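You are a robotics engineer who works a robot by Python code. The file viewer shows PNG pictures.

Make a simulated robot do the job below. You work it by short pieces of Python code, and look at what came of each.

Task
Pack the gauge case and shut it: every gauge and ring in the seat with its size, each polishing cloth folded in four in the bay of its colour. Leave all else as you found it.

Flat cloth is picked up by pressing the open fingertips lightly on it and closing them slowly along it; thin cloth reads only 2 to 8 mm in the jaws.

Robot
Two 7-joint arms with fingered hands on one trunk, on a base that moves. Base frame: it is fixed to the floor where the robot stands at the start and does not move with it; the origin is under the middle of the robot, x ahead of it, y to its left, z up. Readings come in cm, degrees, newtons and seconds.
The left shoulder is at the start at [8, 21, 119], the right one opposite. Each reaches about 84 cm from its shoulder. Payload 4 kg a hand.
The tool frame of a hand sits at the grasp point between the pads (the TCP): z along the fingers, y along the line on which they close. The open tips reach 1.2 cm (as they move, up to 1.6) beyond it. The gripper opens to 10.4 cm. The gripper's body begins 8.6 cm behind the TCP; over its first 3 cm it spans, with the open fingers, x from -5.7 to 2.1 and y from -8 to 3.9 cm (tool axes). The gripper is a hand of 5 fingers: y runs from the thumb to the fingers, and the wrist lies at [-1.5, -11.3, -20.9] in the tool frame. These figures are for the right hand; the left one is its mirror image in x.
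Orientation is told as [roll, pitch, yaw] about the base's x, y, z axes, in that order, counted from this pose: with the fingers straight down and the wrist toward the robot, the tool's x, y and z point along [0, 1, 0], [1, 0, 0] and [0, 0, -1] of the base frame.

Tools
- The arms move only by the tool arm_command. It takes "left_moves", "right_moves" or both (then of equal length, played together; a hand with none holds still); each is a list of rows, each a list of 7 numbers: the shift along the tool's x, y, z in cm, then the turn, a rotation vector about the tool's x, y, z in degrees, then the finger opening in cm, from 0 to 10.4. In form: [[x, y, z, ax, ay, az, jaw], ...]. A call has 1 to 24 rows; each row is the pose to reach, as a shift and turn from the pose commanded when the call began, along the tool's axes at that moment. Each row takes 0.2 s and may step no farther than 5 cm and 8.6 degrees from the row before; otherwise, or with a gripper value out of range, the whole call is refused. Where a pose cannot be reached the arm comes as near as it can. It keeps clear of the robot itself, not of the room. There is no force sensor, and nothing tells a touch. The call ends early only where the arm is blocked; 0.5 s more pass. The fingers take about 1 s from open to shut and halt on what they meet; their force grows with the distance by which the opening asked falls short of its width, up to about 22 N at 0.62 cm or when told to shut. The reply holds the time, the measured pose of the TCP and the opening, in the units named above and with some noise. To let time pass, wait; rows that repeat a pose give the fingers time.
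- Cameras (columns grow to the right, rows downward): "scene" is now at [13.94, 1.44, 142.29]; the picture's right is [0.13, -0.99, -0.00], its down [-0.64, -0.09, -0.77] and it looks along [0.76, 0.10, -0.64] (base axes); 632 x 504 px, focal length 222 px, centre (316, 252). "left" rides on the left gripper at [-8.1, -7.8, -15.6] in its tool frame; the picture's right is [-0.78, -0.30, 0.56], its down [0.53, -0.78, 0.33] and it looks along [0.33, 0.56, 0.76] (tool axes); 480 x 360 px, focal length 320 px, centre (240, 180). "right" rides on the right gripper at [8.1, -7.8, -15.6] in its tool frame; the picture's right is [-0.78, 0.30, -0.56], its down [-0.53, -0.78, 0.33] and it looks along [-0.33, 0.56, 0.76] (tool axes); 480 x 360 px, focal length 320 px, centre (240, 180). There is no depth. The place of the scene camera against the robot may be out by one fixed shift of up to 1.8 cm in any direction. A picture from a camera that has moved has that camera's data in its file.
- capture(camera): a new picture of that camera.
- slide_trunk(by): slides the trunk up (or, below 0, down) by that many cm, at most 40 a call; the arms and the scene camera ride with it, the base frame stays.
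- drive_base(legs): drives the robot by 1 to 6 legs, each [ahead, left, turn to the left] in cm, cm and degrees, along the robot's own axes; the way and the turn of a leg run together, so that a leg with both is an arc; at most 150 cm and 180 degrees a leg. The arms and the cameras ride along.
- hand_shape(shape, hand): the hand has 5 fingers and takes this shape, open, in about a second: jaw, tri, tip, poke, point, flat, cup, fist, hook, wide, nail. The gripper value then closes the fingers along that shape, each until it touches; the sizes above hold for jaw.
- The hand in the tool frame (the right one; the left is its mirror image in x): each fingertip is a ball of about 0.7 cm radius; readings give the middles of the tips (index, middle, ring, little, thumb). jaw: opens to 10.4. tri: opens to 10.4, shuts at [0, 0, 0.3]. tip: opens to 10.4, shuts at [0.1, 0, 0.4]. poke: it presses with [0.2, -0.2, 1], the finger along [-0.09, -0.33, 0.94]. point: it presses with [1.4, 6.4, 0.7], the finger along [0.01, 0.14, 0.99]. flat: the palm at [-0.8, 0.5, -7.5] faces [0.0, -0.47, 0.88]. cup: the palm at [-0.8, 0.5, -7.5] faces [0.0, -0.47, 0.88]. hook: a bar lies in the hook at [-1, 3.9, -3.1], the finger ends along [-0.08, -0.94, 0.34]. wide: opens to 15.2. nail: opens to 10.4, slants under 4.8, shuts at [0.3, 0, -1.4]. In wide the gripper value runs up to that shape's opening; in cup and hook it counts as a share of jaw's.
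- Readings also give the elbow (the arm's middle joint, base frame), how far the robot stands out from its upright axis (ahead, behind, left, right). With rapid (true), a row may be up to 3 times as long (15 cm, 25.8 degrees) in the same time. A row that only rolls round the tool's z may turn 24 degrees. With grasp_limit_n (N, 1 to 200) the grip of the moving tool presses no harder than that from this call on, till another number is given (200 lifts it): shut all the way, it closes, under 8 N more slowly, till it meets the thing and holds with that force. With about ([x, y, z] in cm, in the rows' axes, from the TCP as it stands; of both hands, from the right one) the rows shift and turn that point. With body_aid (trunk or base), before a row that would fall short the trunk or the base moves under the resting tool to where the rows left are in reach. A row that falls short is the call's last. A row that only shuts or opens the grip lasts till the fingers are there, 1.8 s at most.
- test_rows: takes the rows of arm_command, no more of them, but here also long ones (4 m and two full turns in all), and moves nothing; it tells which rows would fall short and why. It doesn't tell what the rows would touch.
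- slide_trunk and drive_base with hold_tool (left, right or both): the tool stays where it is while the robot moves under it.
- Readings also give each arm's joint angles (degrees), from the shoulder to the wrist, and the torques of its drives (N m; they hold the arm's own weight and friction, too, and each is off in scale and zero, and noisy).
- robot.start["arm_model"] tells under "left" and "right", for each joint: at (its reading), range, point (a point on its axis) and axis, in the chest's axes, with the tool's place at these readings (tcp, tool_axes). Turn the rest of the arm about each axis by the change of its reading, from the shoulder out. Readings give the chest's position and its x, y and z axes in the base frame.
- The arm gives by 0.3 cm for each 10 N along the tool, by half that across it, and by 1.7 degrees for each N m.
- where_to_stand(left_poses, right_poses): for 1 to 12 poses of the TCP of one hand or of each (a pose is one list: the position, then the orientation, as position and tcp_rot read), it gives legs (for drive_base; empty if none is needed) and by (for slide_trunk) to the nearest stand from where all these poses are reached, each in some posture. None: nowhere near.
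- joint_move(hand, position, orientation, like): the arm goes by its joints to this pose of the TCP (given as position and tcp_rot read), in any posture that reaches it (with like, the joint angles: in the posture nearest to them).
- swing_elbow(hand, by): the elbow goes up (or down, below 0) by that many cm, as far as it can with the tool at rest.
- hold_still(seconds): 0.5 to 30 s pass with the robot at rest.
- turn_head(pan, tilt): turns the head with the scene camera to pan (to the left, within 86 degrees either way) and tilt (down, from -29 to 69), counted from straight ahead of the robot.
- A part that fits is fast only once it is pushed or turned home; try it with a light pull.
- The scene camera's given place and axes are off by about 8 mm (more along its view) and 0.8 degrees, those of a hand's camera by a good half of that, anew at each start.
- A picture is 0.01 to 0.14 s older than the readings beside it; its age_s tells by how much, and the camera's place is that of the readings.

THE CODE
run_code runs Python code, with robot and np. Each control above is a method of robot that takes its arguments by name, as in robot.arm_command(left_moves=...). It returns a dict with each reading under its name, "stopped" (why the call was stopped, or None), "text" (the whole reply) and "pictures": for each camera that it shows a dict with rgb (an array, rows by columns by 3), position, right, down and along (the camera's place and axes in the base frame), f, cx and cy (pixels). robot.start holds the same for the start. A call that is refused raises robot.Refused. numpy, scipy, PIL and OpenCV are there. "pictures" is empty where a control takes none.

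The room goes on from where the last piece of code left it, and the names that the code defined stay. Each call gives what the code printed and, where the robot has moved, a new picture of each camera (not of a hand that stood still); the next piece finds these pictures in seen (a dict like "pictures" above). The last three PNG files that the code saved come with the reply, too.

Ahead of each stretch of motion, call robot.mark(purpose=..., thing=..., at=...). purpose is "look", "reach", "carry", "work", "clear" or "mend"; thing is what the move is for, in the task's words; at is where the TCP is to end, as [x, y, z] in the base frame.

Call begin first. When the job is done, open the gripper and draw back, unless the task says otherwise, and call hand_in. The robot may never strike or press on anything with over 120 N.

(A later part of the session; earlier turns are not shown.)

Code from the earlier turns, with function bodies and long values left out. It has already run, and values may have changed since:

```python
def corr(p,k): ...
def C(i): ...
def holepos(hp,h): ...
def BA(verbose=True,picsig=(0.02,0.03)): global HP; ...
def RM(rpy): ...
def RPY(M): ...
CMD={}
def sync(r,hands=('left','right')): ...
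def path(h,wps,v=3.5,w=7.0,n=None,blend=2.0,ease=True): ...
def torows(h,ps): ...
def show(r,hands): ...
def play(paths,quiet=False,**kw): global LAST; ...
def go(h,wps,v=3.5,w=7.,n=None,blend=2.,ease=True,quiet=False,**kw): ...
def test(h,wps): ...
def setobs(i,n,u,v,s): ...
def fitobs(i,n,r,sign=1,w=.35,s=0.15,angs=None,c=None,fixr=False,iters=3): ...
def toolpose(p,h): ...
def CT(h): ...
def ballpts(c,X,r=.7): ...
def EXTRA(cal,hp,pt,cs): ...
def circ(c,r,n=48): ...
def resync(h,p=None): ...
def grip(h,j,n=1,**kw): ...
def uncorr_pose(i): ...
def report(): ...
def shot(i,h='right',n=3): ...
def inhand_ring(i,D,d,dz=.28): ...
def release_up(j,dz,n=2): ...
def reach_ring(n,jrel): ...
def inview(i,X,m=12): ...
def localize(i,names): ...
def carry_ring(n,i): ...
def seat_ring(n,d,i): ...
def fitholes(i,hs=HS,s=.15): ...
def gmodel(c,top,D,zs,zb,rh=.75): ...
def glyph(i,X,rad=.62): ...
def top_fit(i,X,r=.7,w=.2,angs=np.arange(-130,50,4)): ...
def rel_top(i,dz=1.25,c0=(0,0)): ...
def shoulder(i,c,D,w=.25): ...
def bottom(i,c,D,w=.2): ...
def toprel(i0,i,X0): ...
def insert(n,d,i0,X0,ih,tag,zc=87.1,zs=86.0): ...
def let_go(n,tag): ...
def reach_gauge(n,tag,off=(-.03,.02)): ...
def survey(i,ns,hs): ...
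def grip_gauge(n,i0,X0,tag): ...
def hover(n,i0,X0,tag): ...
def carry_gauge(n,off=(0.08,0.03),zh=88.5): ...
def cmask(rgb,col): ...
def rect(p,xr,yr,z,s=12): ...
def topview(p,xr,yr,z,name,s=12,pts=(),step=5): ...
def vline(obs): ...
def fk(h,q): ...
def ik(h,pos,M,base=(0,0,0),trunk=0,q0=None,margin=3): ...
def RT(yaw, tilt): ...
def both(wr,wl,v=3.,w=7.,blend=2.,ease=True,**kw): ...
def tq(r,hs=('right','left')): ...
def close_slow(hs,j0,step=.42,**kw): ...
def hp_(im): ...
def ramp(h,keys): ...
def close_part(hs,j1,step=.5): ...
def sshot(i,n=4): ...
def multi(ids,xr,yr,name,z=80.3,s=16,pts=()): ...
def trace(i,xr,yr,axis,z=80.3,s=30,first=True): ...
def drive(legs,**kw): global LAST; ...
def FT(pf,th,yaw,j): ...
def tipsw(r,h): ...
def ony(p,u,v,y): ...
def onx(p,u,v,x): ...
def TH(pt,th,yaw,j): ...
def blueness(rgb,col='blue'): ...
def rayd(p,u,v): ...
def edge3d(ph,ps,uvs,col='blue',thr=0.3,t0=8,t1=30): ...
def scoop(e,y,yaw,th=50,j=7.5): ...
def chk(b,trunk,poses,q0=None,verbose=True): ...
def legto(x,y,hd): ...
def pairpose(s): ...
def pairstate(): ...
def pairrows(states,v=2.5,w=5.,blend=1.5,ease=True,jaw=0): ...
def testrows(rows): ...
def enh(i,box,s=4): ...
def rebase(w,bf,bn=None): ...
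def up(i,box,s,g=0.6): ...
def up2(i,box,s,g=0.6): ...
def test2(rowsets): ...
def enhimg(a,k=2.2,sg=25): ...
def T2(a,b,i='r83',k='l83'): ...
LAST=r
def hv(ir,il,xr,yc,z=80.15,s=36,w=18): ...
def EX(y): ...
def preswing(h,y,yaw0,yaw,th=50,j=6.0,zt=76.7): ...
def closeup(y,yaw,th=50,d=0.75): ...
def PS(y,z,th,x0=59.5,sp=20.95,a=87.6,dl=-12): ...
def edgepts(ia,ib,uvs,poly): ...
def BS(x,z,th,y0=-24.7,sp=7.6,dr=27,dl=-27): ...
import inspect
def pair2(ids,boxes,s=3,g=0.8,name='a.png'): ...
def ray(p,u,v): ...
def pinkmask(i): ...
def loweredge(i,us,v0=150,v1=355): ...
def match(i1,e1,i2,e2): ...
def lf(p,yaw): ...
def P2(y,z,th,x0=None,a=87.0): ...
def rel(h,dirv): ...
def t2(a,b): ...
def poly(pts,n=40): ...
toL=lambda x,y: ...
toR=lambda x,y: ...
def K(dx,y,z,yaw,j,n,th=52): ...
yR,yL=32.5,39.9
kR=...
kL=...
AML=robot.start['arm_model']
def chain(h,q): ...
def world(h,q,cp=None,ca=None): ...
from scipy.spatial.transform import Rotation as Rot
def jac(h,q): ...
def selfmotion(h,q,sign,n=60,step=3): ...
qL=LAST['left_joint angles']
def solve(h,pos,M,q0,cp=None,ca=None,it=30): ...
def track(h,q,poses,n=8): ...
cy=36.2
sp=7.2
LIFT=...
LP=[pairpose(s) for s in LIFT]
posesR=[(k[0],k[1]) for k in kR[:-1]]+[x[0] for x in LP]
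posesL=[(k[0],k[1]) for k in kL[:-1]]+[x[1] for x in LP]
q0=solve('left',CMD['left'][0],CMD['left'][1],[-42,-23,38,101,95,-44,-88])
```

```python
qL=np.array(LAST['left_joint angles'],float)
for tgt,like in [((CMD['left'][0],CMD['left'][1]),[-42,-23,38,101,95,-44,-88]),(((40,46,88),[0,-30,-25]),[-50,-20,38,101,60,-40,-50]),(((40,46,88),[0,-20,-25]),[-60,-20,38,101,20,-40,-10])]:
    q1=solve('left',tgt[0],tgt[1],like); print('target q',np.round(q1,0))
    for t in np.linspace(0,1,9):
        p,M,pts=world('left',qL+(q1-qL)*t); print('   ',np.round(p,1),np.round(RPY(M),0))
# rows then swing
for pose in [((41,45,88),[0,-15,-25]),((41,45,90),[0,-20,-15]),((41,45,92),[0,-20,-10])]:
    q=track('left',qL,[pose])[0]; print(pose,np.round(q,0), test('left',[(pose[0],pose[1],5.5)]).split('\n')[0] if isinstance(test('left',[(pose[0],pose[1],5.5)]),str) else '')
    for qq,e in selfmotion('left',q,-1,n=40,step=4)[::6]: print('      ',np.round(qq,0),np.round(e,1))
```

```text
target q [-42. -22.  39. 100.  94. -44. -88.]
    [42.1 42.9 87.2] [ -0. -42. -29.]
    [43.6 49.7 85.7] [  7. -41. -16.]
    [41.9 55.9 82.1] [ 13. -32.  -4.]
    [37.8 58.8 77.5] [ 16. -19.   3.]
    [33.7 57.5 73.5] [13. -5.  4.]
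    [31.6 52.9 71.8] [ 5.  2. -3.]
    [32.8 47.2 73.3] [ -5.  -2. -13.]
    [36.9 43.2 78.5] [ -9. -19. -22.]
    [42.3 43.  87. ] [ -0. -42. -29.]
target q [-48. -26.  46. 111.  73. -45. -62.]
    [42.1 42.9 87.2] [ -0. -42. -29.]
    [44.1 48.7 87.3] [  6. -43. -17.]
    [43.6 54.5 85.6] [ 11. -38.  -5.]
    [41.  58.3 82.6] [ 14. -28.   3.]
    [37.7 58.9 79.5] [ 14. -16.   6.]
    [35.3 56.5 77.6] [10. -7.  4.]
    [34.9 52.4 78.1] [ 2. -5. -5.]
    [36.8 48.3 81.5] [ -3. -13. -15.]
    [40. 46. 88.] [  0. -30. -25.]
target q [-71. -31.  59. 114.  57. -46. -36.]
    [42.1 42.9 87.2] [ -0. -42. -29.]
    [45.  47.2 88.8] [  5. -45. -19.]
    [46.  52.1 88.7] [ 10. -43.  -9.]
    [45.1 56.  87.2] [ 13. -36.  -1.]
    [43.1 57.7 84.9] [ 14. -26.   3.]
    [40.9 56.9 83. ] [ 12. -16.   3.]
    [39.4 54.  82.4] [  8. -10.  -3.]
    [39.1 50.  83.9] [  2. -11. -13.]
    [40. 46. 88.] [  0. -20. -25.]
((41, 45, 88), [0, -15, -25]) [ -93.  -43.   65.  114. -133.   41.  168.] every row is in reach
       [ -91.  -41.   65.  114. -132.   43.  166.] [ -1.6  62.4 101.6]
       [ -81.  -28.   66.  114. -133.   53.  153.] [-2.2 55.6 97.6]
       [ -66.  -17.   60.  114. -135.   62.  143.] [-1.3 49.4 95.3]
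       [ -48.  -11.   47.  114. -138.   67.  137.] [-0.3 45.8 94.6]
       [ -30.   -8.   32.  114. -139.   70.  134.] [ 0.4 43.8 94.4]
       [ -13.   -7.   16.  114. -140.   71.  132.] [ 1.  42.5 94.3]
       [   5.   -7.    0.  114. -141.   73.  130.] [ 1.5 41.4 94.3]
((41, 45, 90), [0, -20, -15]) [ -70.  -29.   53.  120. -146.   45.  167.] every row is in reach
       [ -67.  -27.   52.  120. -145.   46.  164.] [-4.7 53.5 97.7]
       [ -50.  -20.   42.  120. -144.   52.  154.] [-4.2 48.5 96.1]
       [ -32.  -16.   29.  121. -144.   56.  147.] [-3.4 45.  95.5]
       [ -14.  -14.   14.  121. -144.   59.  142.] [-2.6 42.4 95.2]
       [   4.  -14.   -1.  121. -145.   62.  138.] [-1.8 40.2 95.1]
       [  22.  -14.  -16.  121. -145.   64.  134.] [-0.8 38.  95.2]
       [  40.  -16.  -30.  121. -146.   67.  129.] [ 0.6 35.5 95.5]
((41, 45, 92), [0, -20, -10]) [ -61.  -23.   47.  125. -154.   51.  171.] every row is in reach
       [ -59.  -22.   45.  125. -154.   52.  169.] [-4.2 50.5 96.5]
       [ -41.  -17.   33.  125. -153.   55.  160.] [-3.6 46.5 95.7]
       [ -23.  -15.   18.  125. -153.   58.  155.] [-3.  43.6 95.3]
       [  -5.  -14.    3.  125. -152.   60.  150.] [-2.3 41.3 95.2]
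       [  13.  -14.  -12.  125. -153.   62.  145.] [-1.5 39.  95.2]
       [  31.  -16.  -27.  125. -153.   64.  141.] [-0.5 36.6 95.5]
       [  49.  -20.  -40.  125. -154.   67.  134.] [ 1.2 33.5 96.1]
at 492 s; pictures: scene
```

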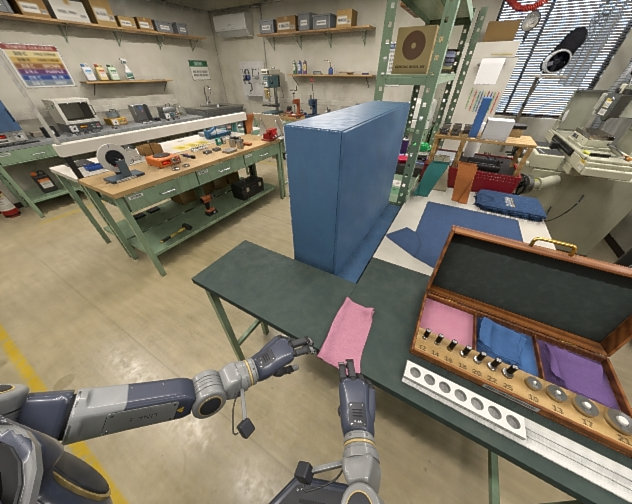

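```python
def track_fixed(h,q,pose,n=12):
    # tracking with the wrist joints weighted cheap (elbow nearly still)
    q=np.array(q,float); p,M=pose; M=RM(M) if np.ndim(M)==1 else M
    p0,M0,_=world(h,q); rv=Rot.from_matrix(M@M0.T).as_rotvec(); W=np.diag([1,1,1,1,6,6,6.]); mn=999
    for t in np.linspace(0,1,n+1)[1:]:
        pt=p0+(np.array(p)-p0)*t; Mt=Rot.from_rotvec(rv*t).as_matrix()@M0
        for _ in range(8):
            J,pp,Mc=jac(h,q); e=np.r_[pt-pp,np.degrees(Rot.from_matrix(Mt@Mc.T).as_rotvec())*0.5]
            q=q+W@np.linalg.pinv(J@W)@e
        mn=min(mn,abs(q[5]))
    return q,mn
for pose in [((43,44,94),[0,-25,-29]),((44,44,97),[0,-30,-29]),((46,43,96),[0,-30,-29]),((46,43,93),[0,-22,-32]),((46,44,100),[0,-35,-29])]:
    q=track('left',qL,[pose])[0]; q2,mn=track_fixed('left',qL,pose)
    print(pose,np.round(q,0),np.round(q2,0),round(mn), str(test('left',[(pose[0],pose[1],5.5)])).split('\n')[0])
    for qq,e in selfmotion('left',q2,-1,n=60,step=4)[::8]: print('      ',np.round(qq,0),np.round(e,1))
```

```text
((43, 44, 94), [0, -25, -29]) [ -99.  -54.   68.  117. -120.   29.  167.] [-114.  -81.   55.  117.  -10.  -10.   79.] 6 every row is in reach
       [-114.  -81.   55.  117.   -7.  -10.   76.] [  7.   73.6 120.1]
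       [-112.  -77.   58.  117.   14.  -10.   52.] [  5.7  73.3 118.2]
       [-109.  -73.   60.  117.   34.  -12.   28.] [  4.3  72.7 115.9]
       [-105.  -65.   64.  117.   52.  -19.    4.] [  2.2  71.1 112. ]
       [-97. -51.  70. 117.  61. -32. -16.] [ -0.5  66.4 105.3]
       [-88. -31.  75. 117.  60. -50. -31.] [-1.3 58.  98.5]
       [-74. -13.  74. 117.  55. -66. -44.] [ 0.9 48.4 94.7]
       [-52.  -5.  57. 117.  51. -73. -49.] [ 2.6 44.2 94. ]
((44, 44, 97), [0, -30, -29]) [-100.  -58.   70.  118. -116.   23.  167.] [-112.  -82.   58.  118.  -23.   -8.   93.] 6 every row is in reach
       [-112.  -81.   58.  118.  -21.   -8.   90.] [  5.9  73.6 120.3]
       [-110.  -79.   60.  118.    1.   -7.   66.] [  5.   73.4 118.9]
       [-109.  -76.   61.  118.   22.   -8.   43.] [  4.2  73.  117.4]
       [-107.  -72.   63.  118.   43.  -10.   19.] [  3.1  72.4 115.3]
       [-103.  -64.   67.  118.   60.  -18.   -5.] [  1.2  70.5 111.2]
       [-95. -47.  74. 118.  66. -34. -23.] [ -0.9  64.9 103.7]
       [-88. -27.  81. 118.  63. -52. -36.] [-0.5 55.9 97.2]
       [-78.  -7.  83. 118.  57. -70. -47.] [ 2.9 45.9 94.1]
((46, 43, 96), [0, -30, -29]) [-104.  -52.   73.  114. -119.   26.  167.] [-117.  -79.   59.  114.  -16.  -10.   86.] 6 every row is in reach
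       [-117.  -78.   60.  114.  -14.   -9.   83.] [  8.2  73.3 118.7]
       [-115.  -75.   62.  114.    7.   -9.   59.] [  7.1  73.  116.9]
       [-113.  -71.   64.  114.   28.  -11.   35.] [  6.   72.5 114.9]
       [-110.  -65.   67.  114.   47.  -15.   11.] [  4.5  71.3 111.9]
       [-104.  -53.   72.  114.   60.  -25.  -12.] [  2.3  67.8 106.2]
       [-98. -34.  80. 114.  62. -42. -28.] [ 1.  60.2 99.2]
       [-93. -14.  89. 114.  57. -60. -41.] [ 2.5 50.2 94.7]
       [-106.   -3.  109.  114.   53.  -69.  -49.] [ 4.6 44.4 93.8]
((46, 43, 93), [0, -22, -32]) [-111.  -56.   74.  110. -118.   30.  170.] [-124.  -84.   57.  110.    5.   -9.   70.] 4 every row is in reach
       [-124.  -83.   57.  110.    8.   -9.   67.] [ 12.2  73.2 121.3]
       [-122.  -80.   60.  110.   28.  -10.   43.] [ 11.   73.2 119.4]
       [-119.  -74.   64.  110.   47.  -14.   19.] [  9.2  72.8 116.4]
       [-113.  -62.   71.  110.   60.  -25.   -3.] [  6.3  70.7 110.4]
       [-108.  -44.   80.  110.   61.  -41.  -20.] [  3.7  64.8 102.5]
       [-105.  -25.   92.  110.   56.  -58.  -34.] [ 3.6 56.  96.5]
       [-116.  -10.  112.  110.   50.  -70.  -43.] [ 5.2 48.6 94.2]
       [-136.   -6.  136.  110.   48.  -73.  -47.] [ 6.  45.9 93.8]
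((46, 44, 100), [0, -35, -29]) [-103.  -61.   73.  117. -111.   18.  167.] [-112.  -81.   62.  117.  -36.   -6.  107.] 5 every row is in reach
       [-112.  -81.   63.  117.  -34.   -6.  104.] [  5.8  73.6 119.9]
       [-111.  -79.   64.  117.  -12.   -5.   80.] [  5.2  73.4 118.7]
       [-110.  -77.   65.  117.   10.   -5.   57.] [  4.7  73.2 117.8]
       [-109.  -75.   66.  117.   32.   -6.   34.] [  4.2  72.9 116.7]
       [-107.  -71.   68.  117.   53.   -8.   10.] [  3.4  72.3 114.8]
       [-104.  -61.   73.  117.   69.  -18.  -12.] [  1.7  70.  109.9]
       [-98. -43.  81. 117.  70. -36. -27.] [  0.4  63.4 101.9]
       [-96. -22.  92. 117.  65. -55. -38.] [ 1.8 54.3 96.1]
at 492 s; pictures: scene
```

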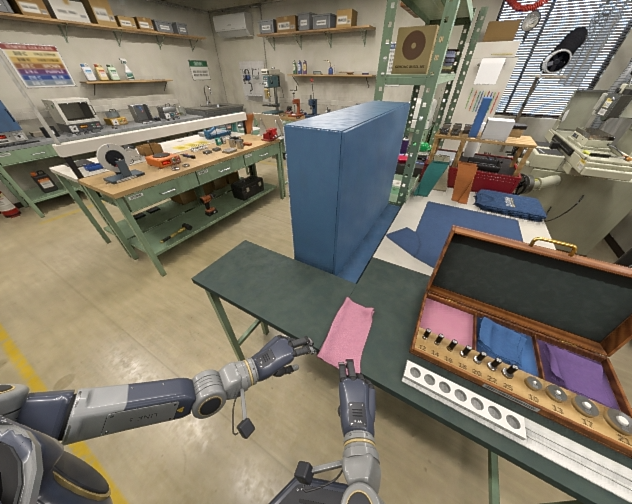

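```python
for tgt,like in [(((39,45,90),[0,-22,-25]),[-55,-22,45,115,55,-50,-38]),(((38,45,91),[0,-25,-25]),[-50,-22,42,115,60,-50,-45]),(((39,45,92),[0,-25,-25]),[-50,-22,42,115,60,-50,-45])]:
    q1=solve('left',tgt[0],tgt[1],like); print('target q',np.round(q1,0))
    for t in np.linspace(0,1,9):
        p,M,pts=world('left',qL+(q1-qL)*t); print('   ',np.round(p,1),np.round(RPY(M),0), 'index',np.round(p+M@np.array([-0.6,3.5,1]),1))
    print([np.round(q,0).tolist() for q in track('left',q1,posesL)])
```

```text
target q [-54. -25.  50. 119.  56. -54. -43.]
    [42.1 42.9 87.2] [ -0. -42. -29.] index [44.6 40.8 88.8]
    [44.5 47.5 88.9] [  5. -45. -17.] index [47.4 46.  90.6]
    [44.9 52.8 88.7] [  9. -43.  -5.] index [48.2 52.1 90.3]
    [43.3 57.  86.8] [ 12. -35.   5.] index [46.8 56.9 87.9]
    [40.5 58.5 84.2] [ 13. -24.   9.] index [44.2 58.7 84.6]
    [38.1 57.  82.3] [ 11. -13.   8.] index [41.7 57.1 82. ]
    [36.9 53.3 82.1] [ 6. -7.  1.] index [40.5 52.9 81.5]
    [37.3 48.9 84.6] [  0. -10. -11.] index [40.8 47.6 84.2]
    [39. 45. 90.] [  0. -22. -25.] index [42.  42.9 90.4]
[[-46.0, -8.0, 44.0, 71.0, 115.0, -52.0, -120.0], [-45.0, -2.0, 47.0, 68.0, 108.0, -55.0, -118.0], [-47.0, -2.0, 45.0, 68.0, 110.0, -51.0, -120.0], [-48.0, -5.0, 43.0, 73.0, 112.0, -48.0, -118.0], [-48.0, -6.0, 43.0, 73.0, 114.0, -48.0, -119.0], [-49.0, -10.0, 39.0, 79.0, 115.0, -42.0, -116.0], [-47.0, -16.0, 25.0, 93.0, 122.0, -12.0, -117.0], [-114.0, -37.0, 63.0, 106.0, 144.0, 30.0, -108.0], [-131.0, -61.0, 82.0, 118.0, 180.0, 47.0, -116.0], [-134.0, -80.0, 95.0, 119.0, 207.0, 51.0, -119.0]]
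target q [-48. -27.  46. 121.  61. -52. -47.]
    [42.1 42.9 87.2] [ -0. -42. -29.] index [44.6 40.8 88.8]
    [44.2 47.9 88.6] [  5. -45. -16.] index [47.1 46.5 90.3]
    [44.  53.4 88. ] [  9. -42.  -4.] index [47.3 52.7 89.5]
    [41.9 57.5 86. ] [ 12. -33.   5.] index [45.5 57.4 86.9]
    [38.8 58.6 83.4] [ 13. -22.  10.] index [42.5 58.9 83.6]
    [36.2 56.8 81.6] [ 10. -11.   8.] index [39.9 56.9 81.2]
    [35.2 52.9 81.9] [ 4. -6.  0.] index [38.8 52.4 81.3]
    [36.  48.5 85. ] [ -1. -11. -12.] index [39.4 47.2 84.7]
    [38. 45. 91.] [  0. -25. -25.] index [41.  42.9 91.6]
[[-41.0, -7.0, 40.0, 71.0, 113.0, -53.0, -120.0], [-41.0, -1.0, 43.0, 68.0, 107.0, -55.0, -118.0], [-42.0, -2.0, 41.0, 68.0, 110.0, -51.0, -119.0], [-44.0, -5.0, 39.0, 73.0, 111.0, -48.0, -117.0], [-43.0, -6.0, 39.0, 73.0, 113.0, -49.0, -119.0], [-44.0, -10.0, 36.0, 79.0, 114.0, -43.0, -115.0], [-44.0, -16.0, 23.0, 93.0, 119.0, -13.0, -115.0], [-115.0, -39.0, 62.0, 106.0, 143.0, 31.0, -105.0], [-132.0, -62.0, 81.0, 118.0, 179.0, 47.0, -114.0], [-134.0, -82.0, 94.0, 119.0, 206.0, 50.0, -117.0]]
target q [-49. -23.  49. 121.  58. -56. -46.]
    [42.1 42.9 87.2] [ -0. -42. -29.] index [44.6 40.8 88.8]
    [44.4 47.7 89. ] [  4. -46. -16.] index [47.4 46.3 90.7]
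    [44.6 53.3 88.8] [  8. -43.  -3.] index [47.9 52.6 90.4]
    [42.7 57.5 86.8] [ 11. -35.   7.] index [46.2 57.5 87.9]
    [39.7 58.8 84.2] [ 12. -23.  12.] index [43.4 59.2 84.6]
    [37.3 57.  82.4] [ 10. -12.  11.] index [40.9 57.3 82.1]
    [36.3 53.1 82.7] [ 4. -7.  2.] index [39.9 52.7 82.1]
    [37.1 48.6 85.8] [ -2. -11. -10.] index [40.6 47.3 85.5]
    [39. 45. 92.] [  0. -25. -25.] index [42.  42.9 92.6]
[[-42.0, -7.0, 40.0, 71.0, 113.0, -53.0, -120.0], [-41.0, -1.0, 43.0, 68.0, 107.0, -55.0, -118.0], [-43.0, -2.0, 41.0, 68.0, 110.0, -51.0, -119.0], [-44.0, -5.0, 39.0, 73.0, 111.0, -48.0, -118.0], [-44.0, -6.0, 39.0, 73.0, 113.0, -49.0, -119.0], [-45.0, -10.0, 36.0, 79.0, 114.0, -42.0, -115.0], [-44.0, -16.0, 23.0, 93.0, 119.0, -13.0, -115.0], [-115.0, -38.0, 62.0, 106.0, 143.0, 31.0, -105.0], [-132.0, -62.0, 81.0, 118.0, 179.0, 47.0, -114.0], [-134.0, -82.0, 94.0, 119.0, 206.0, 50.0, -117.0]]
at 492 s; pictures: none, as the robot has not moved
```

```python
q1=solve('left',(39,45,93),[0,-22,-25],[-38,-16,38,120,54,-62,-45]); print(np.round(q1,0))
print(min(world('left',qL+(q1-qL)*t)[0][2] for t in np.linspace(0,1,21)))
robot.mark(purpose="mend", thing="pink polishing cloth", at=[39,45,93])
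try:
    r=robot.joint_move(hand='left',position=[39,45,93],orientation=[0,-22,-25],like=[float(x) for x in q1])
    print(r['stopped'],r['left_position'],r['left_tcp_rot'],r['left_joint angles'],r['left_elbow'],r['right_position'])
    LAST.update(r) if isinstance(LAST,dict) else None
    sync(r,hands=('left',)); print(CMD['left'])
except robot.Refused as e:
    print('refused',e)
```

```text
[-37. -15.  42. 123.  51. -68. -45.]
82.07236427259677
None [39.03, 45.03, 93.09] [0.1, -22.0, -24.9] [-35.3, -15.2, 40.9, 123.7, 51.7, -68.2, -45.5] [-2.86, 44.76, 95.33] [42.19, 30.58, 86.91]
[array([39.03, 45.03, 93.09]), array([[ 0.42,  0.84,  0.34],
       [ 0.91, -0.39, -0.16],
       [ 0.  ,  0.37, -0.93]]), 5.5]
at 496 s; pictures: scene, left
```

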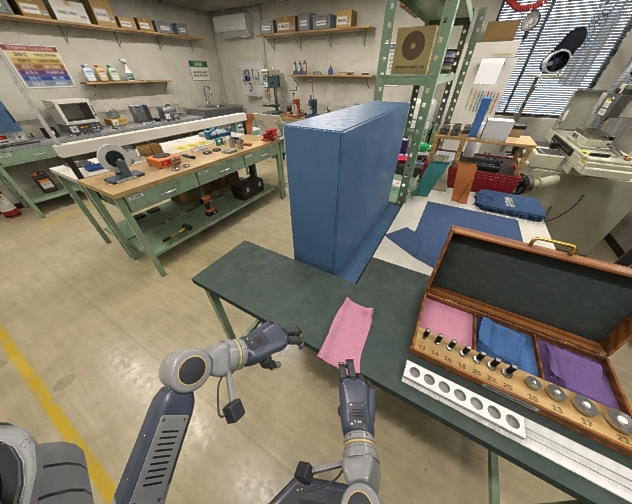

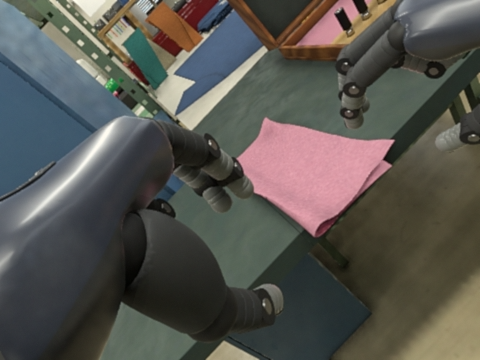

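```python
kR=[K(-4,31.4,76.9,25,5.6,6),K(-0.85,yR,77.0,25,5.4,3),K(-0.75,yR,79.5,25,2.8,4),K(-0.78,yR,80.1,25,0,4),(None,None,0,7)]
kL=[K(-4,42.4,76.9,-29,5.6,6),K(-1.5,42.4,76.9,-29,5.5,3),K(-0.85,40.8,77.0,-29,5.4,4),K(-0.75,yL,79.4,-29,2.8,4),K(-0.78,yL,80.1,-29,0,4),(None,None,0,3)]
rows={'right':ramp('right',kR),'left':ramp('left',kL)}
print(test2(rows))
posesL=[(k[0],k[1]) for k in kL[:-1]]+[x[1] for x in LP]
print(test('left',[(p,M,0) for p,M in posesL]))
for q in track('left',r['left_joint angles'],posesL): print(np.round(q,0))
```

```text
['every row is in reach']
every row is in reach
left fingertips at the last pose, as now bent (base frame): [[56.8, 40.2, 114.4], [57.0, 42.0, 114.5], [50.6, 44.7, 117.1], [50.3, 45.9, 117.5], [51.2, 42.0, 110.7]]
[ -31.   -6.   32.   71.  111.  -55. -119.]
[ -30.   -1.   33.   67.  107.  -55. -118.]
[ -32.   -1.   31.   68.  109.  -52. -119.]
[ -33.   -4.   30.   72.  110.  -49. -117.]
[ -33.   -5.   30.   72.  111.  -50. -118.]
[ -34.   -9.   28.   79.  111.  -45. -114.]
[ -36.  -15.   17.   93.  113.  -15. -111.]
[-23.  -8.   4. 106.  21. -23. -21.]
[-21.  10.   5. 118.  14. -55. -12.]
[-18.  30.   5. 119.  15. -79. -11.]
at 496 s; pictures: scene
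```

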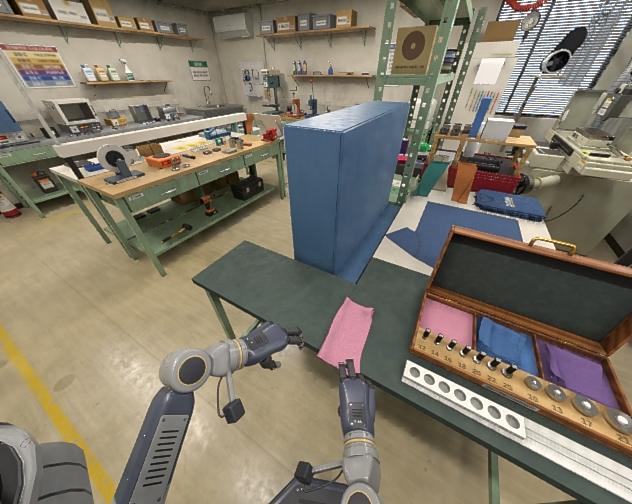

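```python
robot.mark(purpose="reach", thing="pink polishing cloth", at=[48.7,32.6,80.9])
r=play(rows)
shot('r110','right',2);shot('l110','left',2)
pair2(['l110','r110'],[(150,130,400,330),(80,130,330,330)],s=3,name='a.png',g=0.7)
pair2(['l93','r93'],[(150,130,400,330),(80,130,330,330)],s=3,name='b.png',g=0.7)
print(np.round(pairstate(),2))
```

```text
right [48.63, 32.58, 81.03] [0.2, -52.2, 25.0] w 0.0 | cmd [48.73 32.6  80.88] [ -0. -52.  25.] q [2.1, -19.3, -30.2, 80.8, 38.6, 35.4, -42.8]
left [48.97, 39.55, 80.9] [-0.1, -52.1, -29.1] w 0.02 | cmd [49.04 39.79 80.88] [ -0. -52. -29.] q [-30.4, -5.4, 27.8, 73.0, 110.5, -50.6, -117.8]
r110 cam-cmd [ 0.07 -0.13  0.17] read-cmd [-0.1  -0.02  0.15] [  0.27 -52.28  24.84]
l110 cam-cmd [ 0.06 -0.24  0.18] read-cmd [-0.07 -0.24  0.02] [ -0.01 -52.27 -29.21]
[ 48.88  36.19  80.88  -2.48  52.    27.48 -26.52   7.2 ]
at 502 s; pictures: scene, right, left, a.png, b.png
```

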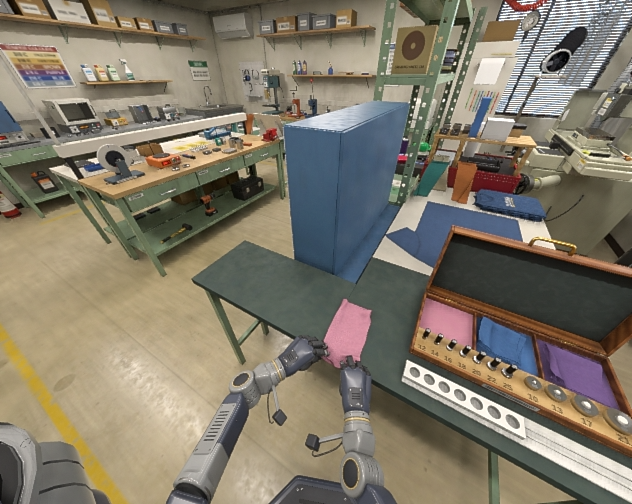

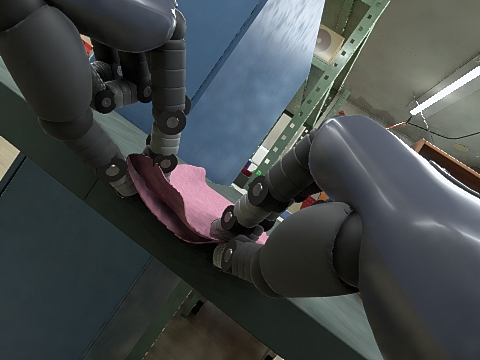

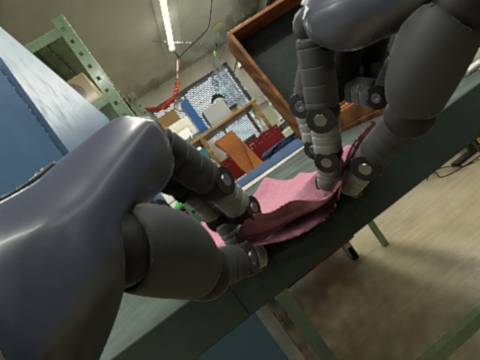

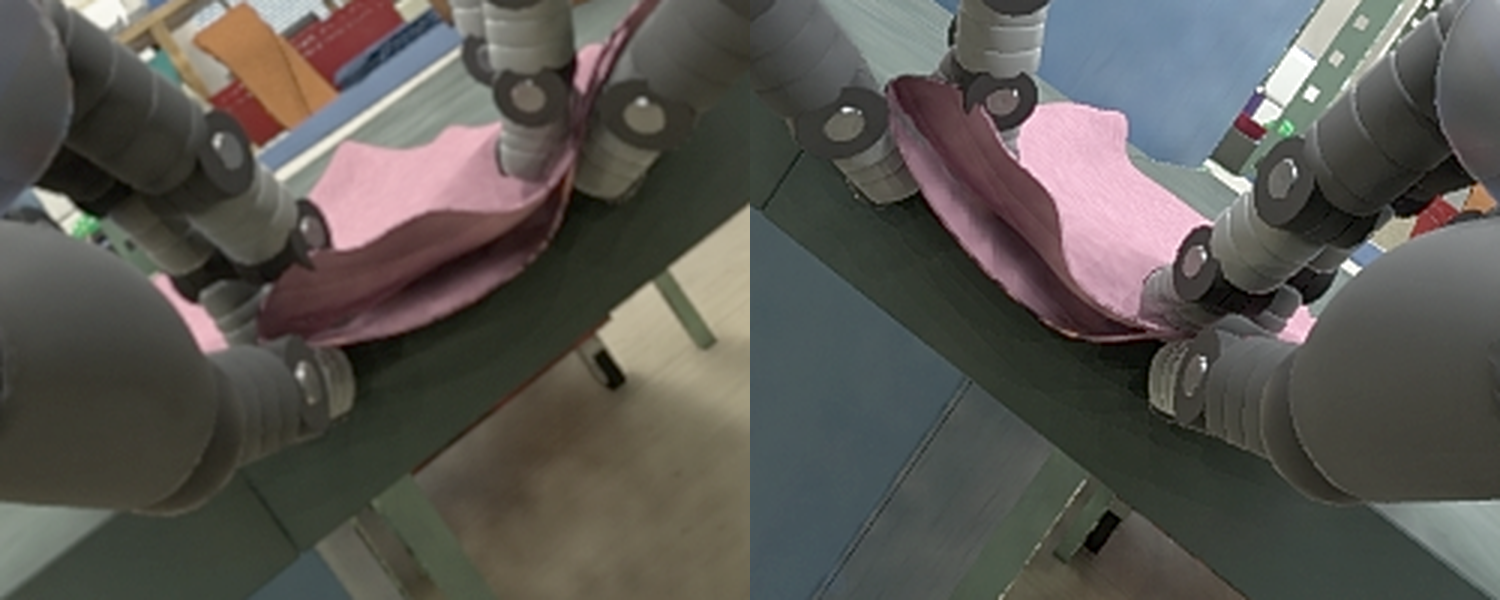

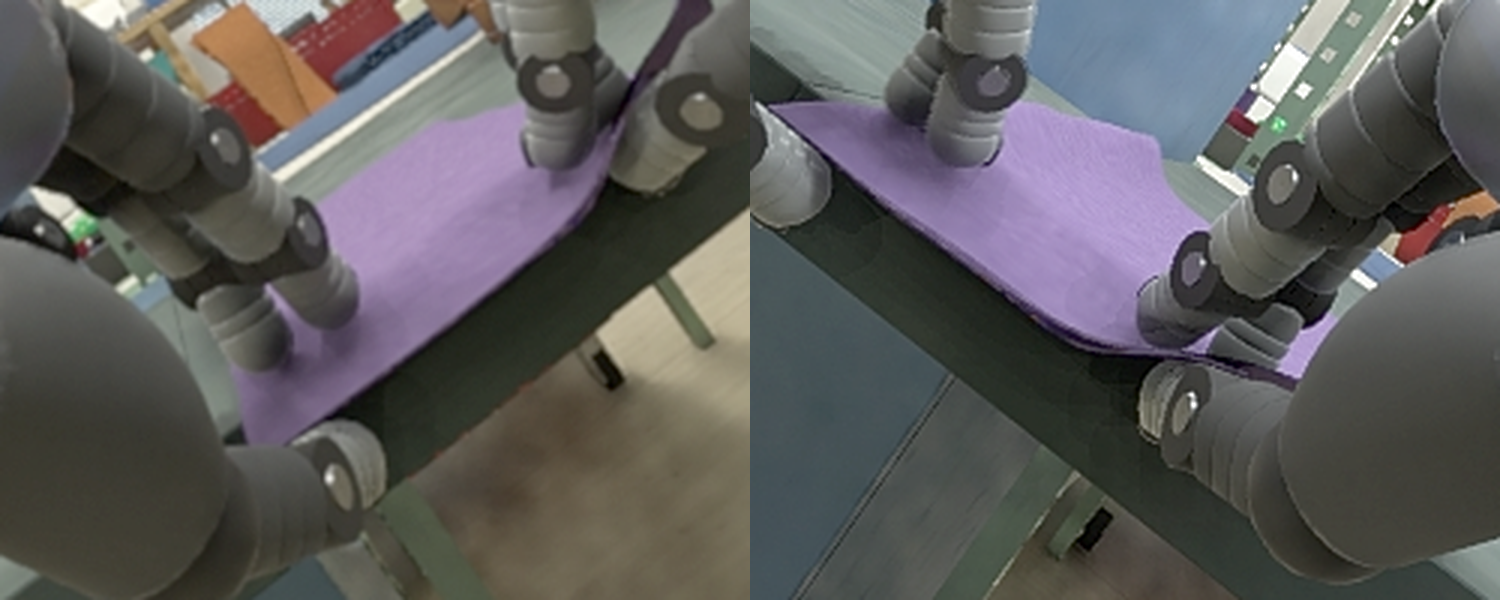

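```python
sp=7.3
LIFT=[[48.6,cy,82.6,0,51,27,-27,sp],[50,cy,85.5,14,47,27,-27,sp],[53,cy+.5,92,20,40,27,-27,sp],[54.5,cy+1,104,18.7,37,27,-27,sp],[55,38.2,113,17.4,35,27,-27,sp]]
rows=pairrows(LIFT,v=2.4)
t=test2(rows); print(t)
assert all('every row' in s for s in t)
robot.mark(purpose="carry", thing="pink polishing cloth", at=[56.1,34.7,113])
r=play(rows)
shot('r111','right',1);shot('l111','left',1);sshot('s68',2)
pair2(['s68','s57'],[(260,230,400,350),(260,230,400,350)],s=5,name='a.png',g=0.7)
```

```text
['every row is in reach']
right [56.09, 34.64, 112.85] [0.3, -35.2, 44.2] w 0.0 | cmd [ 56.09  34.72 113.  ] [  0.  -35.   44.4] q [-35.4, 30.2, 23.7, 122.8, 5.9, -80.3, -15.0]
left [53.92, 41.52, 112.89] [-0.4, -34.9, -9.3] w 0.02 | cmd [ 53.91  41.68 113.  ] [  0.  -35.   -9.6] q [-16.1, 29.5, 3.1, 120.3, 15.1, -79.3, -9.2]
r111 cam-cmd [ 0.15 -0.05 -0.08] read-cmd [-0.   -0.08 -0.15] [  0.25 -35.39  44.36]
l111 cam-cmd [ 0.13 -0.05 -0.03] read-cmd [ 0.01 -0.16 -0.11] [ -0.21 -34.95  -9.54]
at 508 s; pictures: scene, right, left, a.png
```

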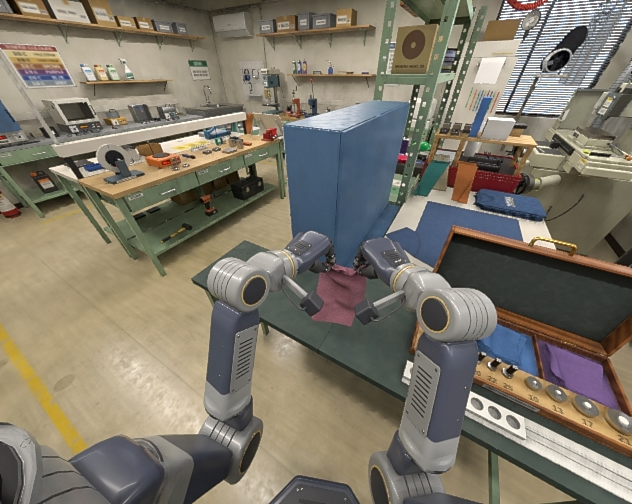

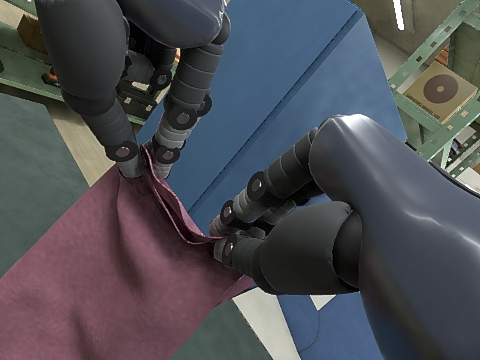

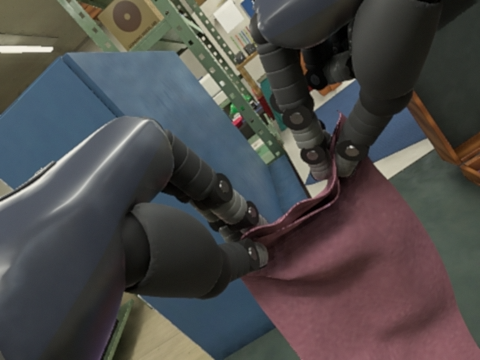

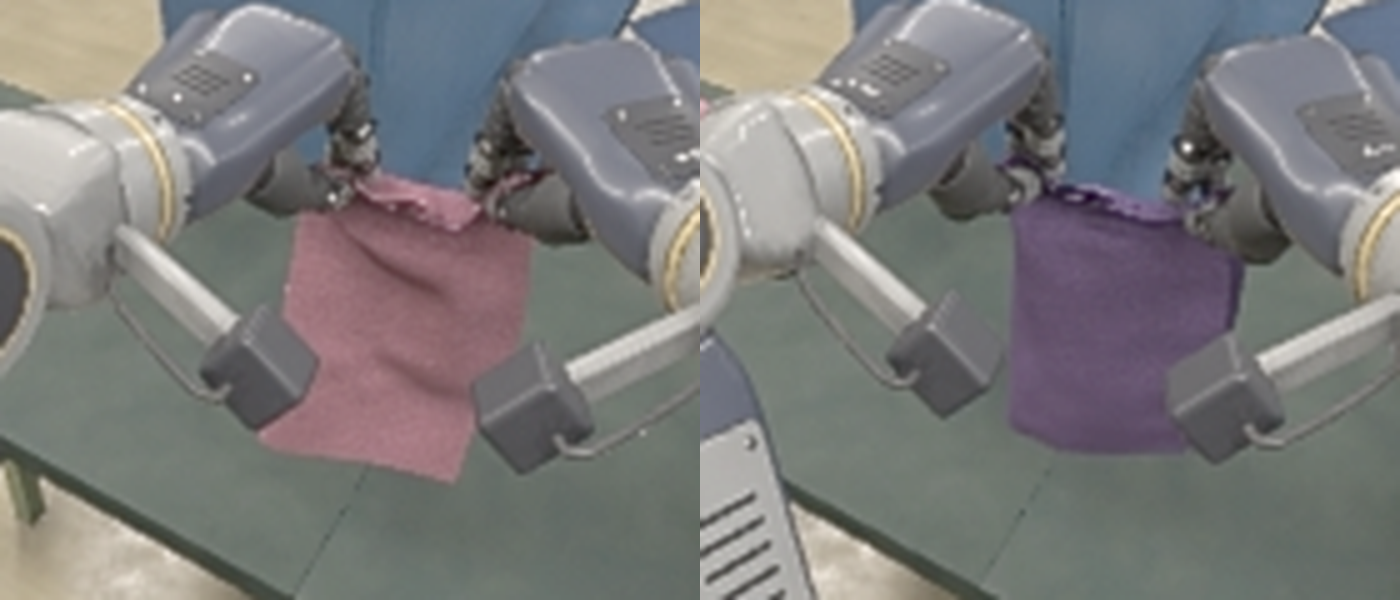

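```python
def onplane(p,u,v,P0,n):
    o,d=ray(p,u,v); t=((np.array(P0)-o)@n)/(d@n); return o+t*d
def rel_pair(p,uvs,st,ahead=(0.5,1.5,2.5)):
    a=np.radians(st[3]); f=np.array([np.cos(a),np.sin(a),0]); l=np.array([-np.sin(a),np.cos(a),0]); c=np.array(st[:3])
    for uv in uvs:
        print(uv,[np.round([ah,(onplane(p,*uv,c+ah*f,f)-c)@l,onplane(p,*uv,c+ah*f,f)[2]-c[2]],1).tolist() for ah in ahead])
st=pairstate(); print(np.round(st,1))
rel_pair(C('s68'),[(311.6,317),(352,326.4),(320,272),(366,277)],st)
print('purple'); rel_pair(C('s57'),[(322,315),(332,320.5),(356,321),(323,270),(368.5,281)],[55,37.5,113,17.4])
print('hand cams')
rel_pair(C('r111'),[(0,278),(60,220),(112,165),(115,359),(200,320)],st,(0,1,2))
rel_pair(C('l111'),[(480,335),(440,245),(400,190),(303,359),(245,290)],st,(0,1,2))
topview(C('s67'),(62,92),(-6,22),82.9,'a.png',s=28)
```

```text
[ 55.   38.2 113.   17.4  35.   27.  -27.    7.3]
(311.6, 317) [[0.5, 7.9, -22.3], [1.5, 8.1, -23.8], [2.5, 8.3, -25.3]]
(352, 326.4) [[0.5, -4.3, -23.9], [1.5, -4.4, -25.5], [2.5, -4.5, -27.0]]
(320, 272) [[0.5, 5.5, -3.2], [1.5, 5.7, -4.2], [2.5, 5.8, -5.2]]
(366, 277) [[0.5, -5.5, -3.0], [1.5, -5.6, -4.0], [2.5, -5.8, -4.9]]
purple
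(322, 315) [[0.5, 4.4, -21.0], [1.5, 4.6, -22.4], [2.5, 4.7, -23.9]]
(332, 320.5) [[0.5, 1.4, -23.0], [1.5, 1.4, -24.5], [2.5, 1.5, -26.0]]
(356, 321) [[0.5, -5.5, -21.4], [1.5, -5.7, -22.9], [2.5, -5.8, -24.3]]
(323, 270) [[0.5, 4.5, -2.7], [1.5, 4.6, -3.7], [2.5, 4.8, -4.6]]
(368.5, 281) [[0.5, -6.7, -4.5], [1.5, -6.8, -5.5], [2.5, -7.0, -6.5]]
hand cams
(0, 278) [[0.0, 7.3, -16.2], [1.0, 7.9, -17.7], [2.0, 8.6, -19.1]]
(60, 220) [[0.0, 5.8, -8.2], [1.0, 6.4, -9.2], [2.0, 7.0, -10.1]]
(112, 165) [[0.0, 5.0, -2.2], [1.0, 5.5, -2.9], [2.0, 6.0, -3.5]]
(115, 359) [[0.0, -3.4, -13.2], [1.0, -3.4, -14.5], [2.0, -3.3, -15.7]]
(200, 320) [[0.0, -5.6, -5.7], [1.0, -5.7, -6.6], [2.0, -5.9, -7.4]]
(480, 335) [[0.0, -5.0, -20.7], [1.0, -5.5, -22.4], [2.0, -6.0, -24.1]]
(440, 245) [[0.0, -6.4, -11.1], [1.0, -6.9, -12.2], [2.0, -7.5, -13.4]]
(400, 190) [[0.0, -6.1, -5.3], [1.0, -6.7, -6.1], [2.0, -7.3, -6.9]]
(303, 359) [[0.0, 6.1, -9.1], [1.0, 6.3, -10.2], [2.0, 6.5, -11.2]]
(245, 290) [[0.0, 5.6, -2.3], [1.0, 5.7, -3.0], [2.0, 5.9, -3.6]]
at 508 s; pictures: a.png
```

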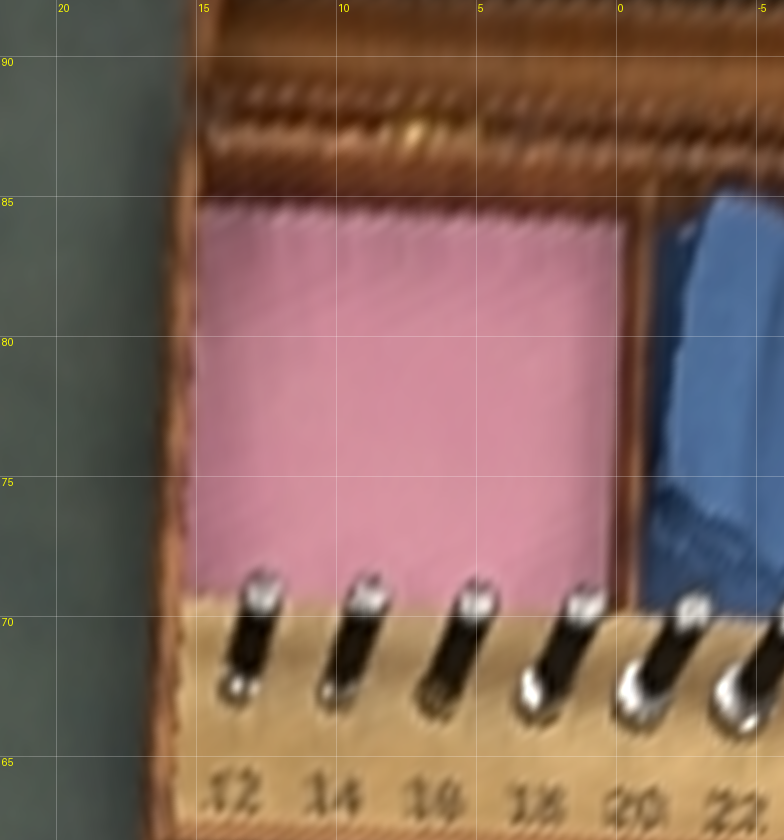

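```python
def PP(s,t=(0,0,1),d=0.55):
    (pr,Mr),(pl,Ml)=pairpose(s); t=np.array(t,float); t/=np.linalg.norm(t)
    return (pr+t*d/2,Mr,0),(pl-t*d/2,Ml,0)
a,b=PP([55.3,38.1,115.5,17.4,35,27,-27,7.4])
robot.mark(purpose="carry", thing="pink polishing cloth", at=[71.2,4.2,115.7])
r=both([a],[b],v=1.5)
r=drive([legto(19.2,8.2,0)])
shot('r112','right',1);shot('l112','left',1);sshot('s69',3)
st=pairstate(); print(np.round(st,2))
pair2(['s69','s58'],[(280,220,420,340),(280,220,420,340)],s=5,name='a.png',g=0.7)
```

```text
right [56.34, 34.44, 115.69] [0.3, -35.3, 44.2] w 0.0 | cmd [ 56.41  34.57 115.78] [  0.  -35.   44.4] q [-33.7, 36.8, 22.4, 122.2, 4.5, -86.2, -15.5]
left [54.14, 41.51, 115.3] [-0.4, -34.9, -9.3] w 0.02 | cmd [ 54.19  41.63 115.22] [ -0.  -35.   -9.6] q [-16.1, 34.8, 2.8, 119.4, 14.5, -83.5, -8.0]
drive [ 6.12 20.74 19.9 ] -> [19.55, 8.89, -0.5] None
right [71.13, 4.05, 115.81] [0.3, -35.2, 24.4] 0.0
left [71.4, 11.37, 115.22] [-0.1, -35.3, -29.9] 0.02
r112 cam-cmd [-0.03 -0.07  0.03] read-cmd [0. 0. 0.] [  0.3  -35.29  24.35]
l112 cam-cmd [ 0.11  0.03 -0.04] read-cmd [0. 0. 0.] [ -0.06 -35.19 -29.79]
[ 71.26   7.71 115.52  -2.11  35.25  26.51 -27.79   7.32]
at 512 s; pictures: scene, right, left, a.png
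```

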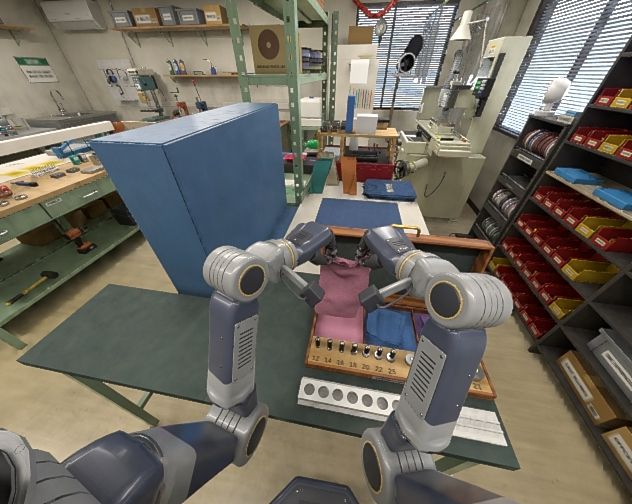

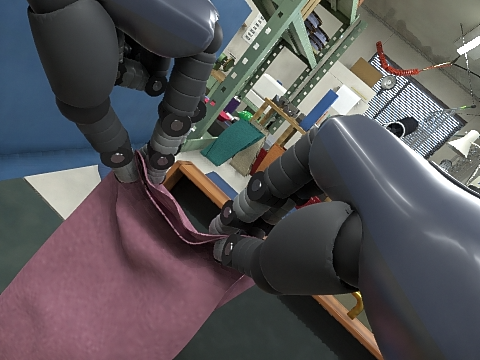

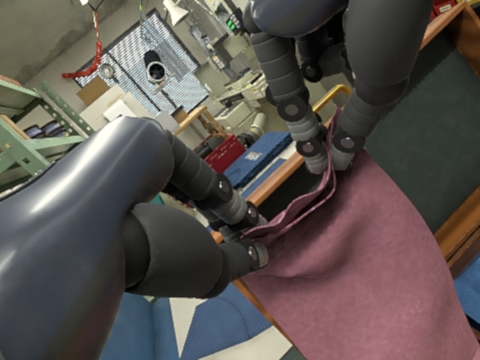

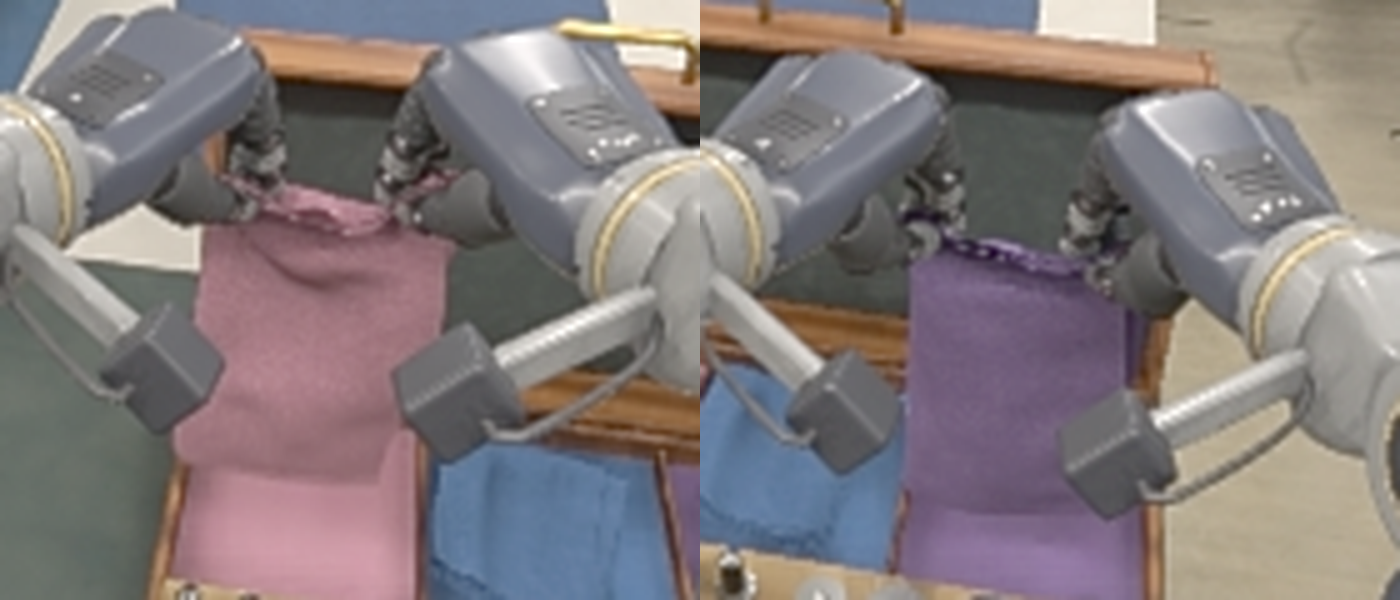

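```python
shot('r113','right',1);shot('l113','left',1);sshot('s70',3)
pair2(['s70','s69'],[(295,270,385,350),(295,270,385,350)],s=8,name='a.png',g=0.8)
rel_pair(C('s70'),[(315,309.5),(355.6,316.6),(320.5,266),(369.5,269)],st)
rel_pair(C('r113'),[(0,297),(60,225),(112,172),(178,359),(215,305)],st,(0,1,2))
rel_pair(C('l113'),[(475,359),(452,290),(435,235),(400,185),(305,359)],st,(0,1,2))
```

```text
r113 cam-cmd [-0.01 -0.02  0.01] read-cmd [0. 0. 0.] [  0.21 -35.2   24.38]
l113 cam-cmd [ 0.08 -0.04  0.04] read-cmd [0. 0. 0.] [ -0.04 -35.13 -29.81]
(315, 309.5) [[0.5, 7.2, -21.2], [1.5, 7.4, -22.6], [2.5, 7.5, -23.9]]
(355.6, 316.6) [[0.5, -4.5, -21.8], [1.5, -4.6, -23.2], [2.5, -4.8, -24.6]]
(320.5, 266) [[0.5, 5.8, -3.9], [1.5, 5.9, -4.8], [2.5, 6.1, -5.8]]
(369.5, 269) [[0.5, -5.6, -3.1], [1.5, -5.8, -4.0], [2.5, -5.9, -4.9]]
(0, 297) [[0.0, 6.5, -17.4], [1.0, 7.1, -18.9], [2.0, 7.7, -20.5]]
(60, 225) [[0.0, 5.7, -8.2], [1.0, 6.3, -9.2], [2.0, 6.8, -10.2]]
(112, 172) [[0.0, 4.8, -2.3], [1.0, 5.3, -2.9], [2.0, 5.8, -3.6]]
(178, 359) [[0.0, -6.4, -8.9], [1.0, -6.6, -10.0], [2.0, -6.7, -11.0]]
(215, 305) [[0.0, -5.6, -3.9], [1.0, -5.7, -4.6], [2.0, -5.8, -5.4]]
(475, 359) [[0.0, -3.3, -22.4], [1.0, -3.8, -24.2], [2.0, -4.2, -26.0]]
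(452, 290) [[0.0, -5.1, -15.3], [1.0, -5.6, -16.7], [2.0, -6.2, -18.0]]
(435, 235) [[0.0, -6.4, -10.4], [1.0, -7.1, -11.5], [2.0, -7.7, -12.6]]
(400, 185) [[0.0, -6.3, -5.3], [1.0, -6.9, -6.1], [2.0, -7.5, -6.9]]
(305, 359) [[0.0, 6.1, -9.4], [1.0, 6.3, -10.4], [2.0, 6.4, -11.5]]
at 515 s; pictures: a.png
```

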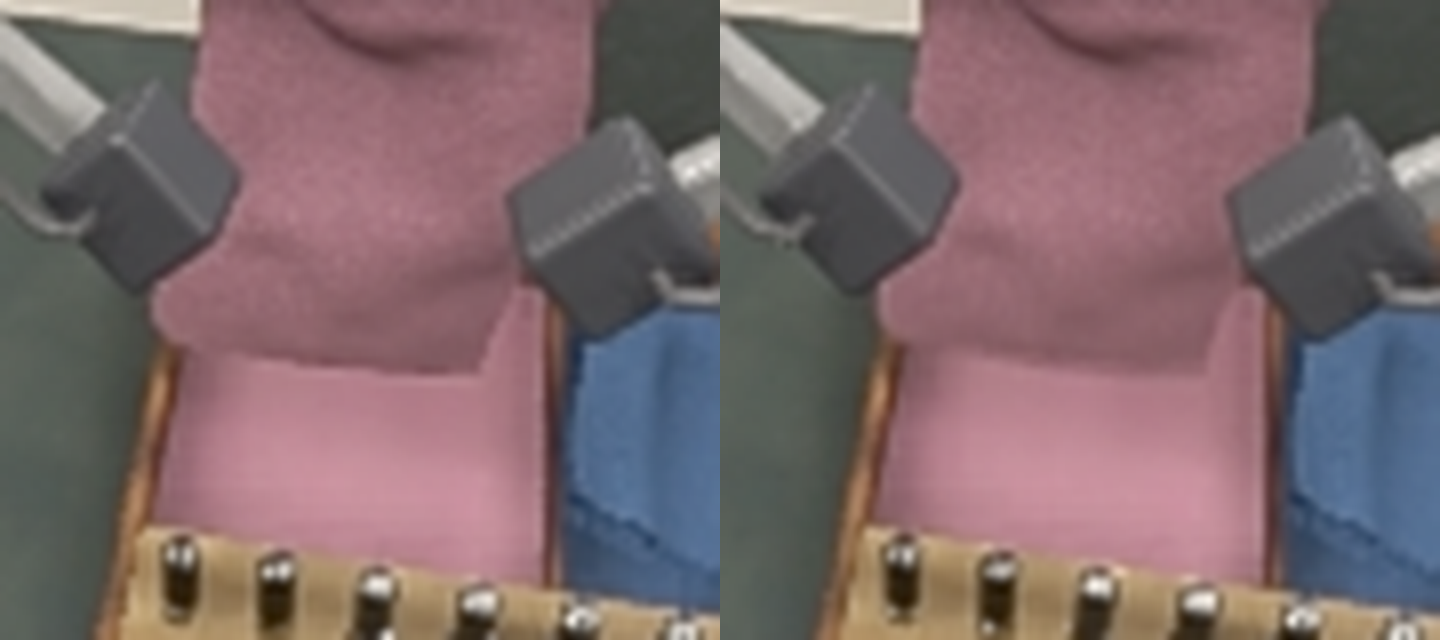

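```python
def BP(x,y,z,th,t=(0,0,1),a=-2.4,d=0.55,sp=7.4): return PP([x,y,z,a,th,27,-27,sp],t,d)
W=[BP(70.0,6.6,107.5,35),BP(70.5,6.6,104.6,34),BP(73.8,6.8,101.6,33,(0.15,0,1)),BP(78.0,7.0,98.4,32,(0.3,0,1)),BP(81.8,7.2,95.3,31,(0.35,0,1)),BP(84.2,7.3,93.1,30,(0.35,0,1)),BP(85.8,7.35,91.3,30,(0.3,0,1))]
wr=[w[0] for w in W]; wl=[w[1] for w in W]
print(test('right',wr).split('\n')[0],'|',test('left',wl).split('\n')[0])
robot.mark(purpose="work", thing="pink polishing cloth", at=list(np.round(wr[-1][0],1)))
r=both(wr,wl,v=1.7,blend=1.0)
shot('r114','right',1);shot('l114','left',1);sshot('s71',3)
pair2(['s71','s59'],[(290,260,400,360),(290,260,400,360)],s=6,name='a.png',g=0.8)
```

```text
every row is in reach | every row is in reach
right [85.56, 3.6, 91.53] [0.0, -30.3, 24.7] w 0.0 | cmd [85.72  3.65 91.56] [ -0.  -30.   24.6] q [-26.2, 28.4, 26.3, 75.0, 23.5, -41.0, -38.7]
left [85.79, 11.13, 90.87] [-0.1, -29.9, -29.2] w 0.02 | cmd [85.88 11.05 91.04] [ -0.  -30.  -29.4] q [-11.1, 28.4, 1.5, 71.4, 29.1, -37.8, -32.1]
r114 cam-cmd [ 0.02  0.01 -0.09] read-cmd [-0.16 -0.05 -0.03] [ -0.09 -30.44  24.88]
l114 cam-cmd [-0.04 -0.01 -0.1 ] read-cmd [-0.09  0.08 -0.17] [ -0.08 -30.03 -29.08]
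at 521 s; pictures: scene, right, left, a.png
```

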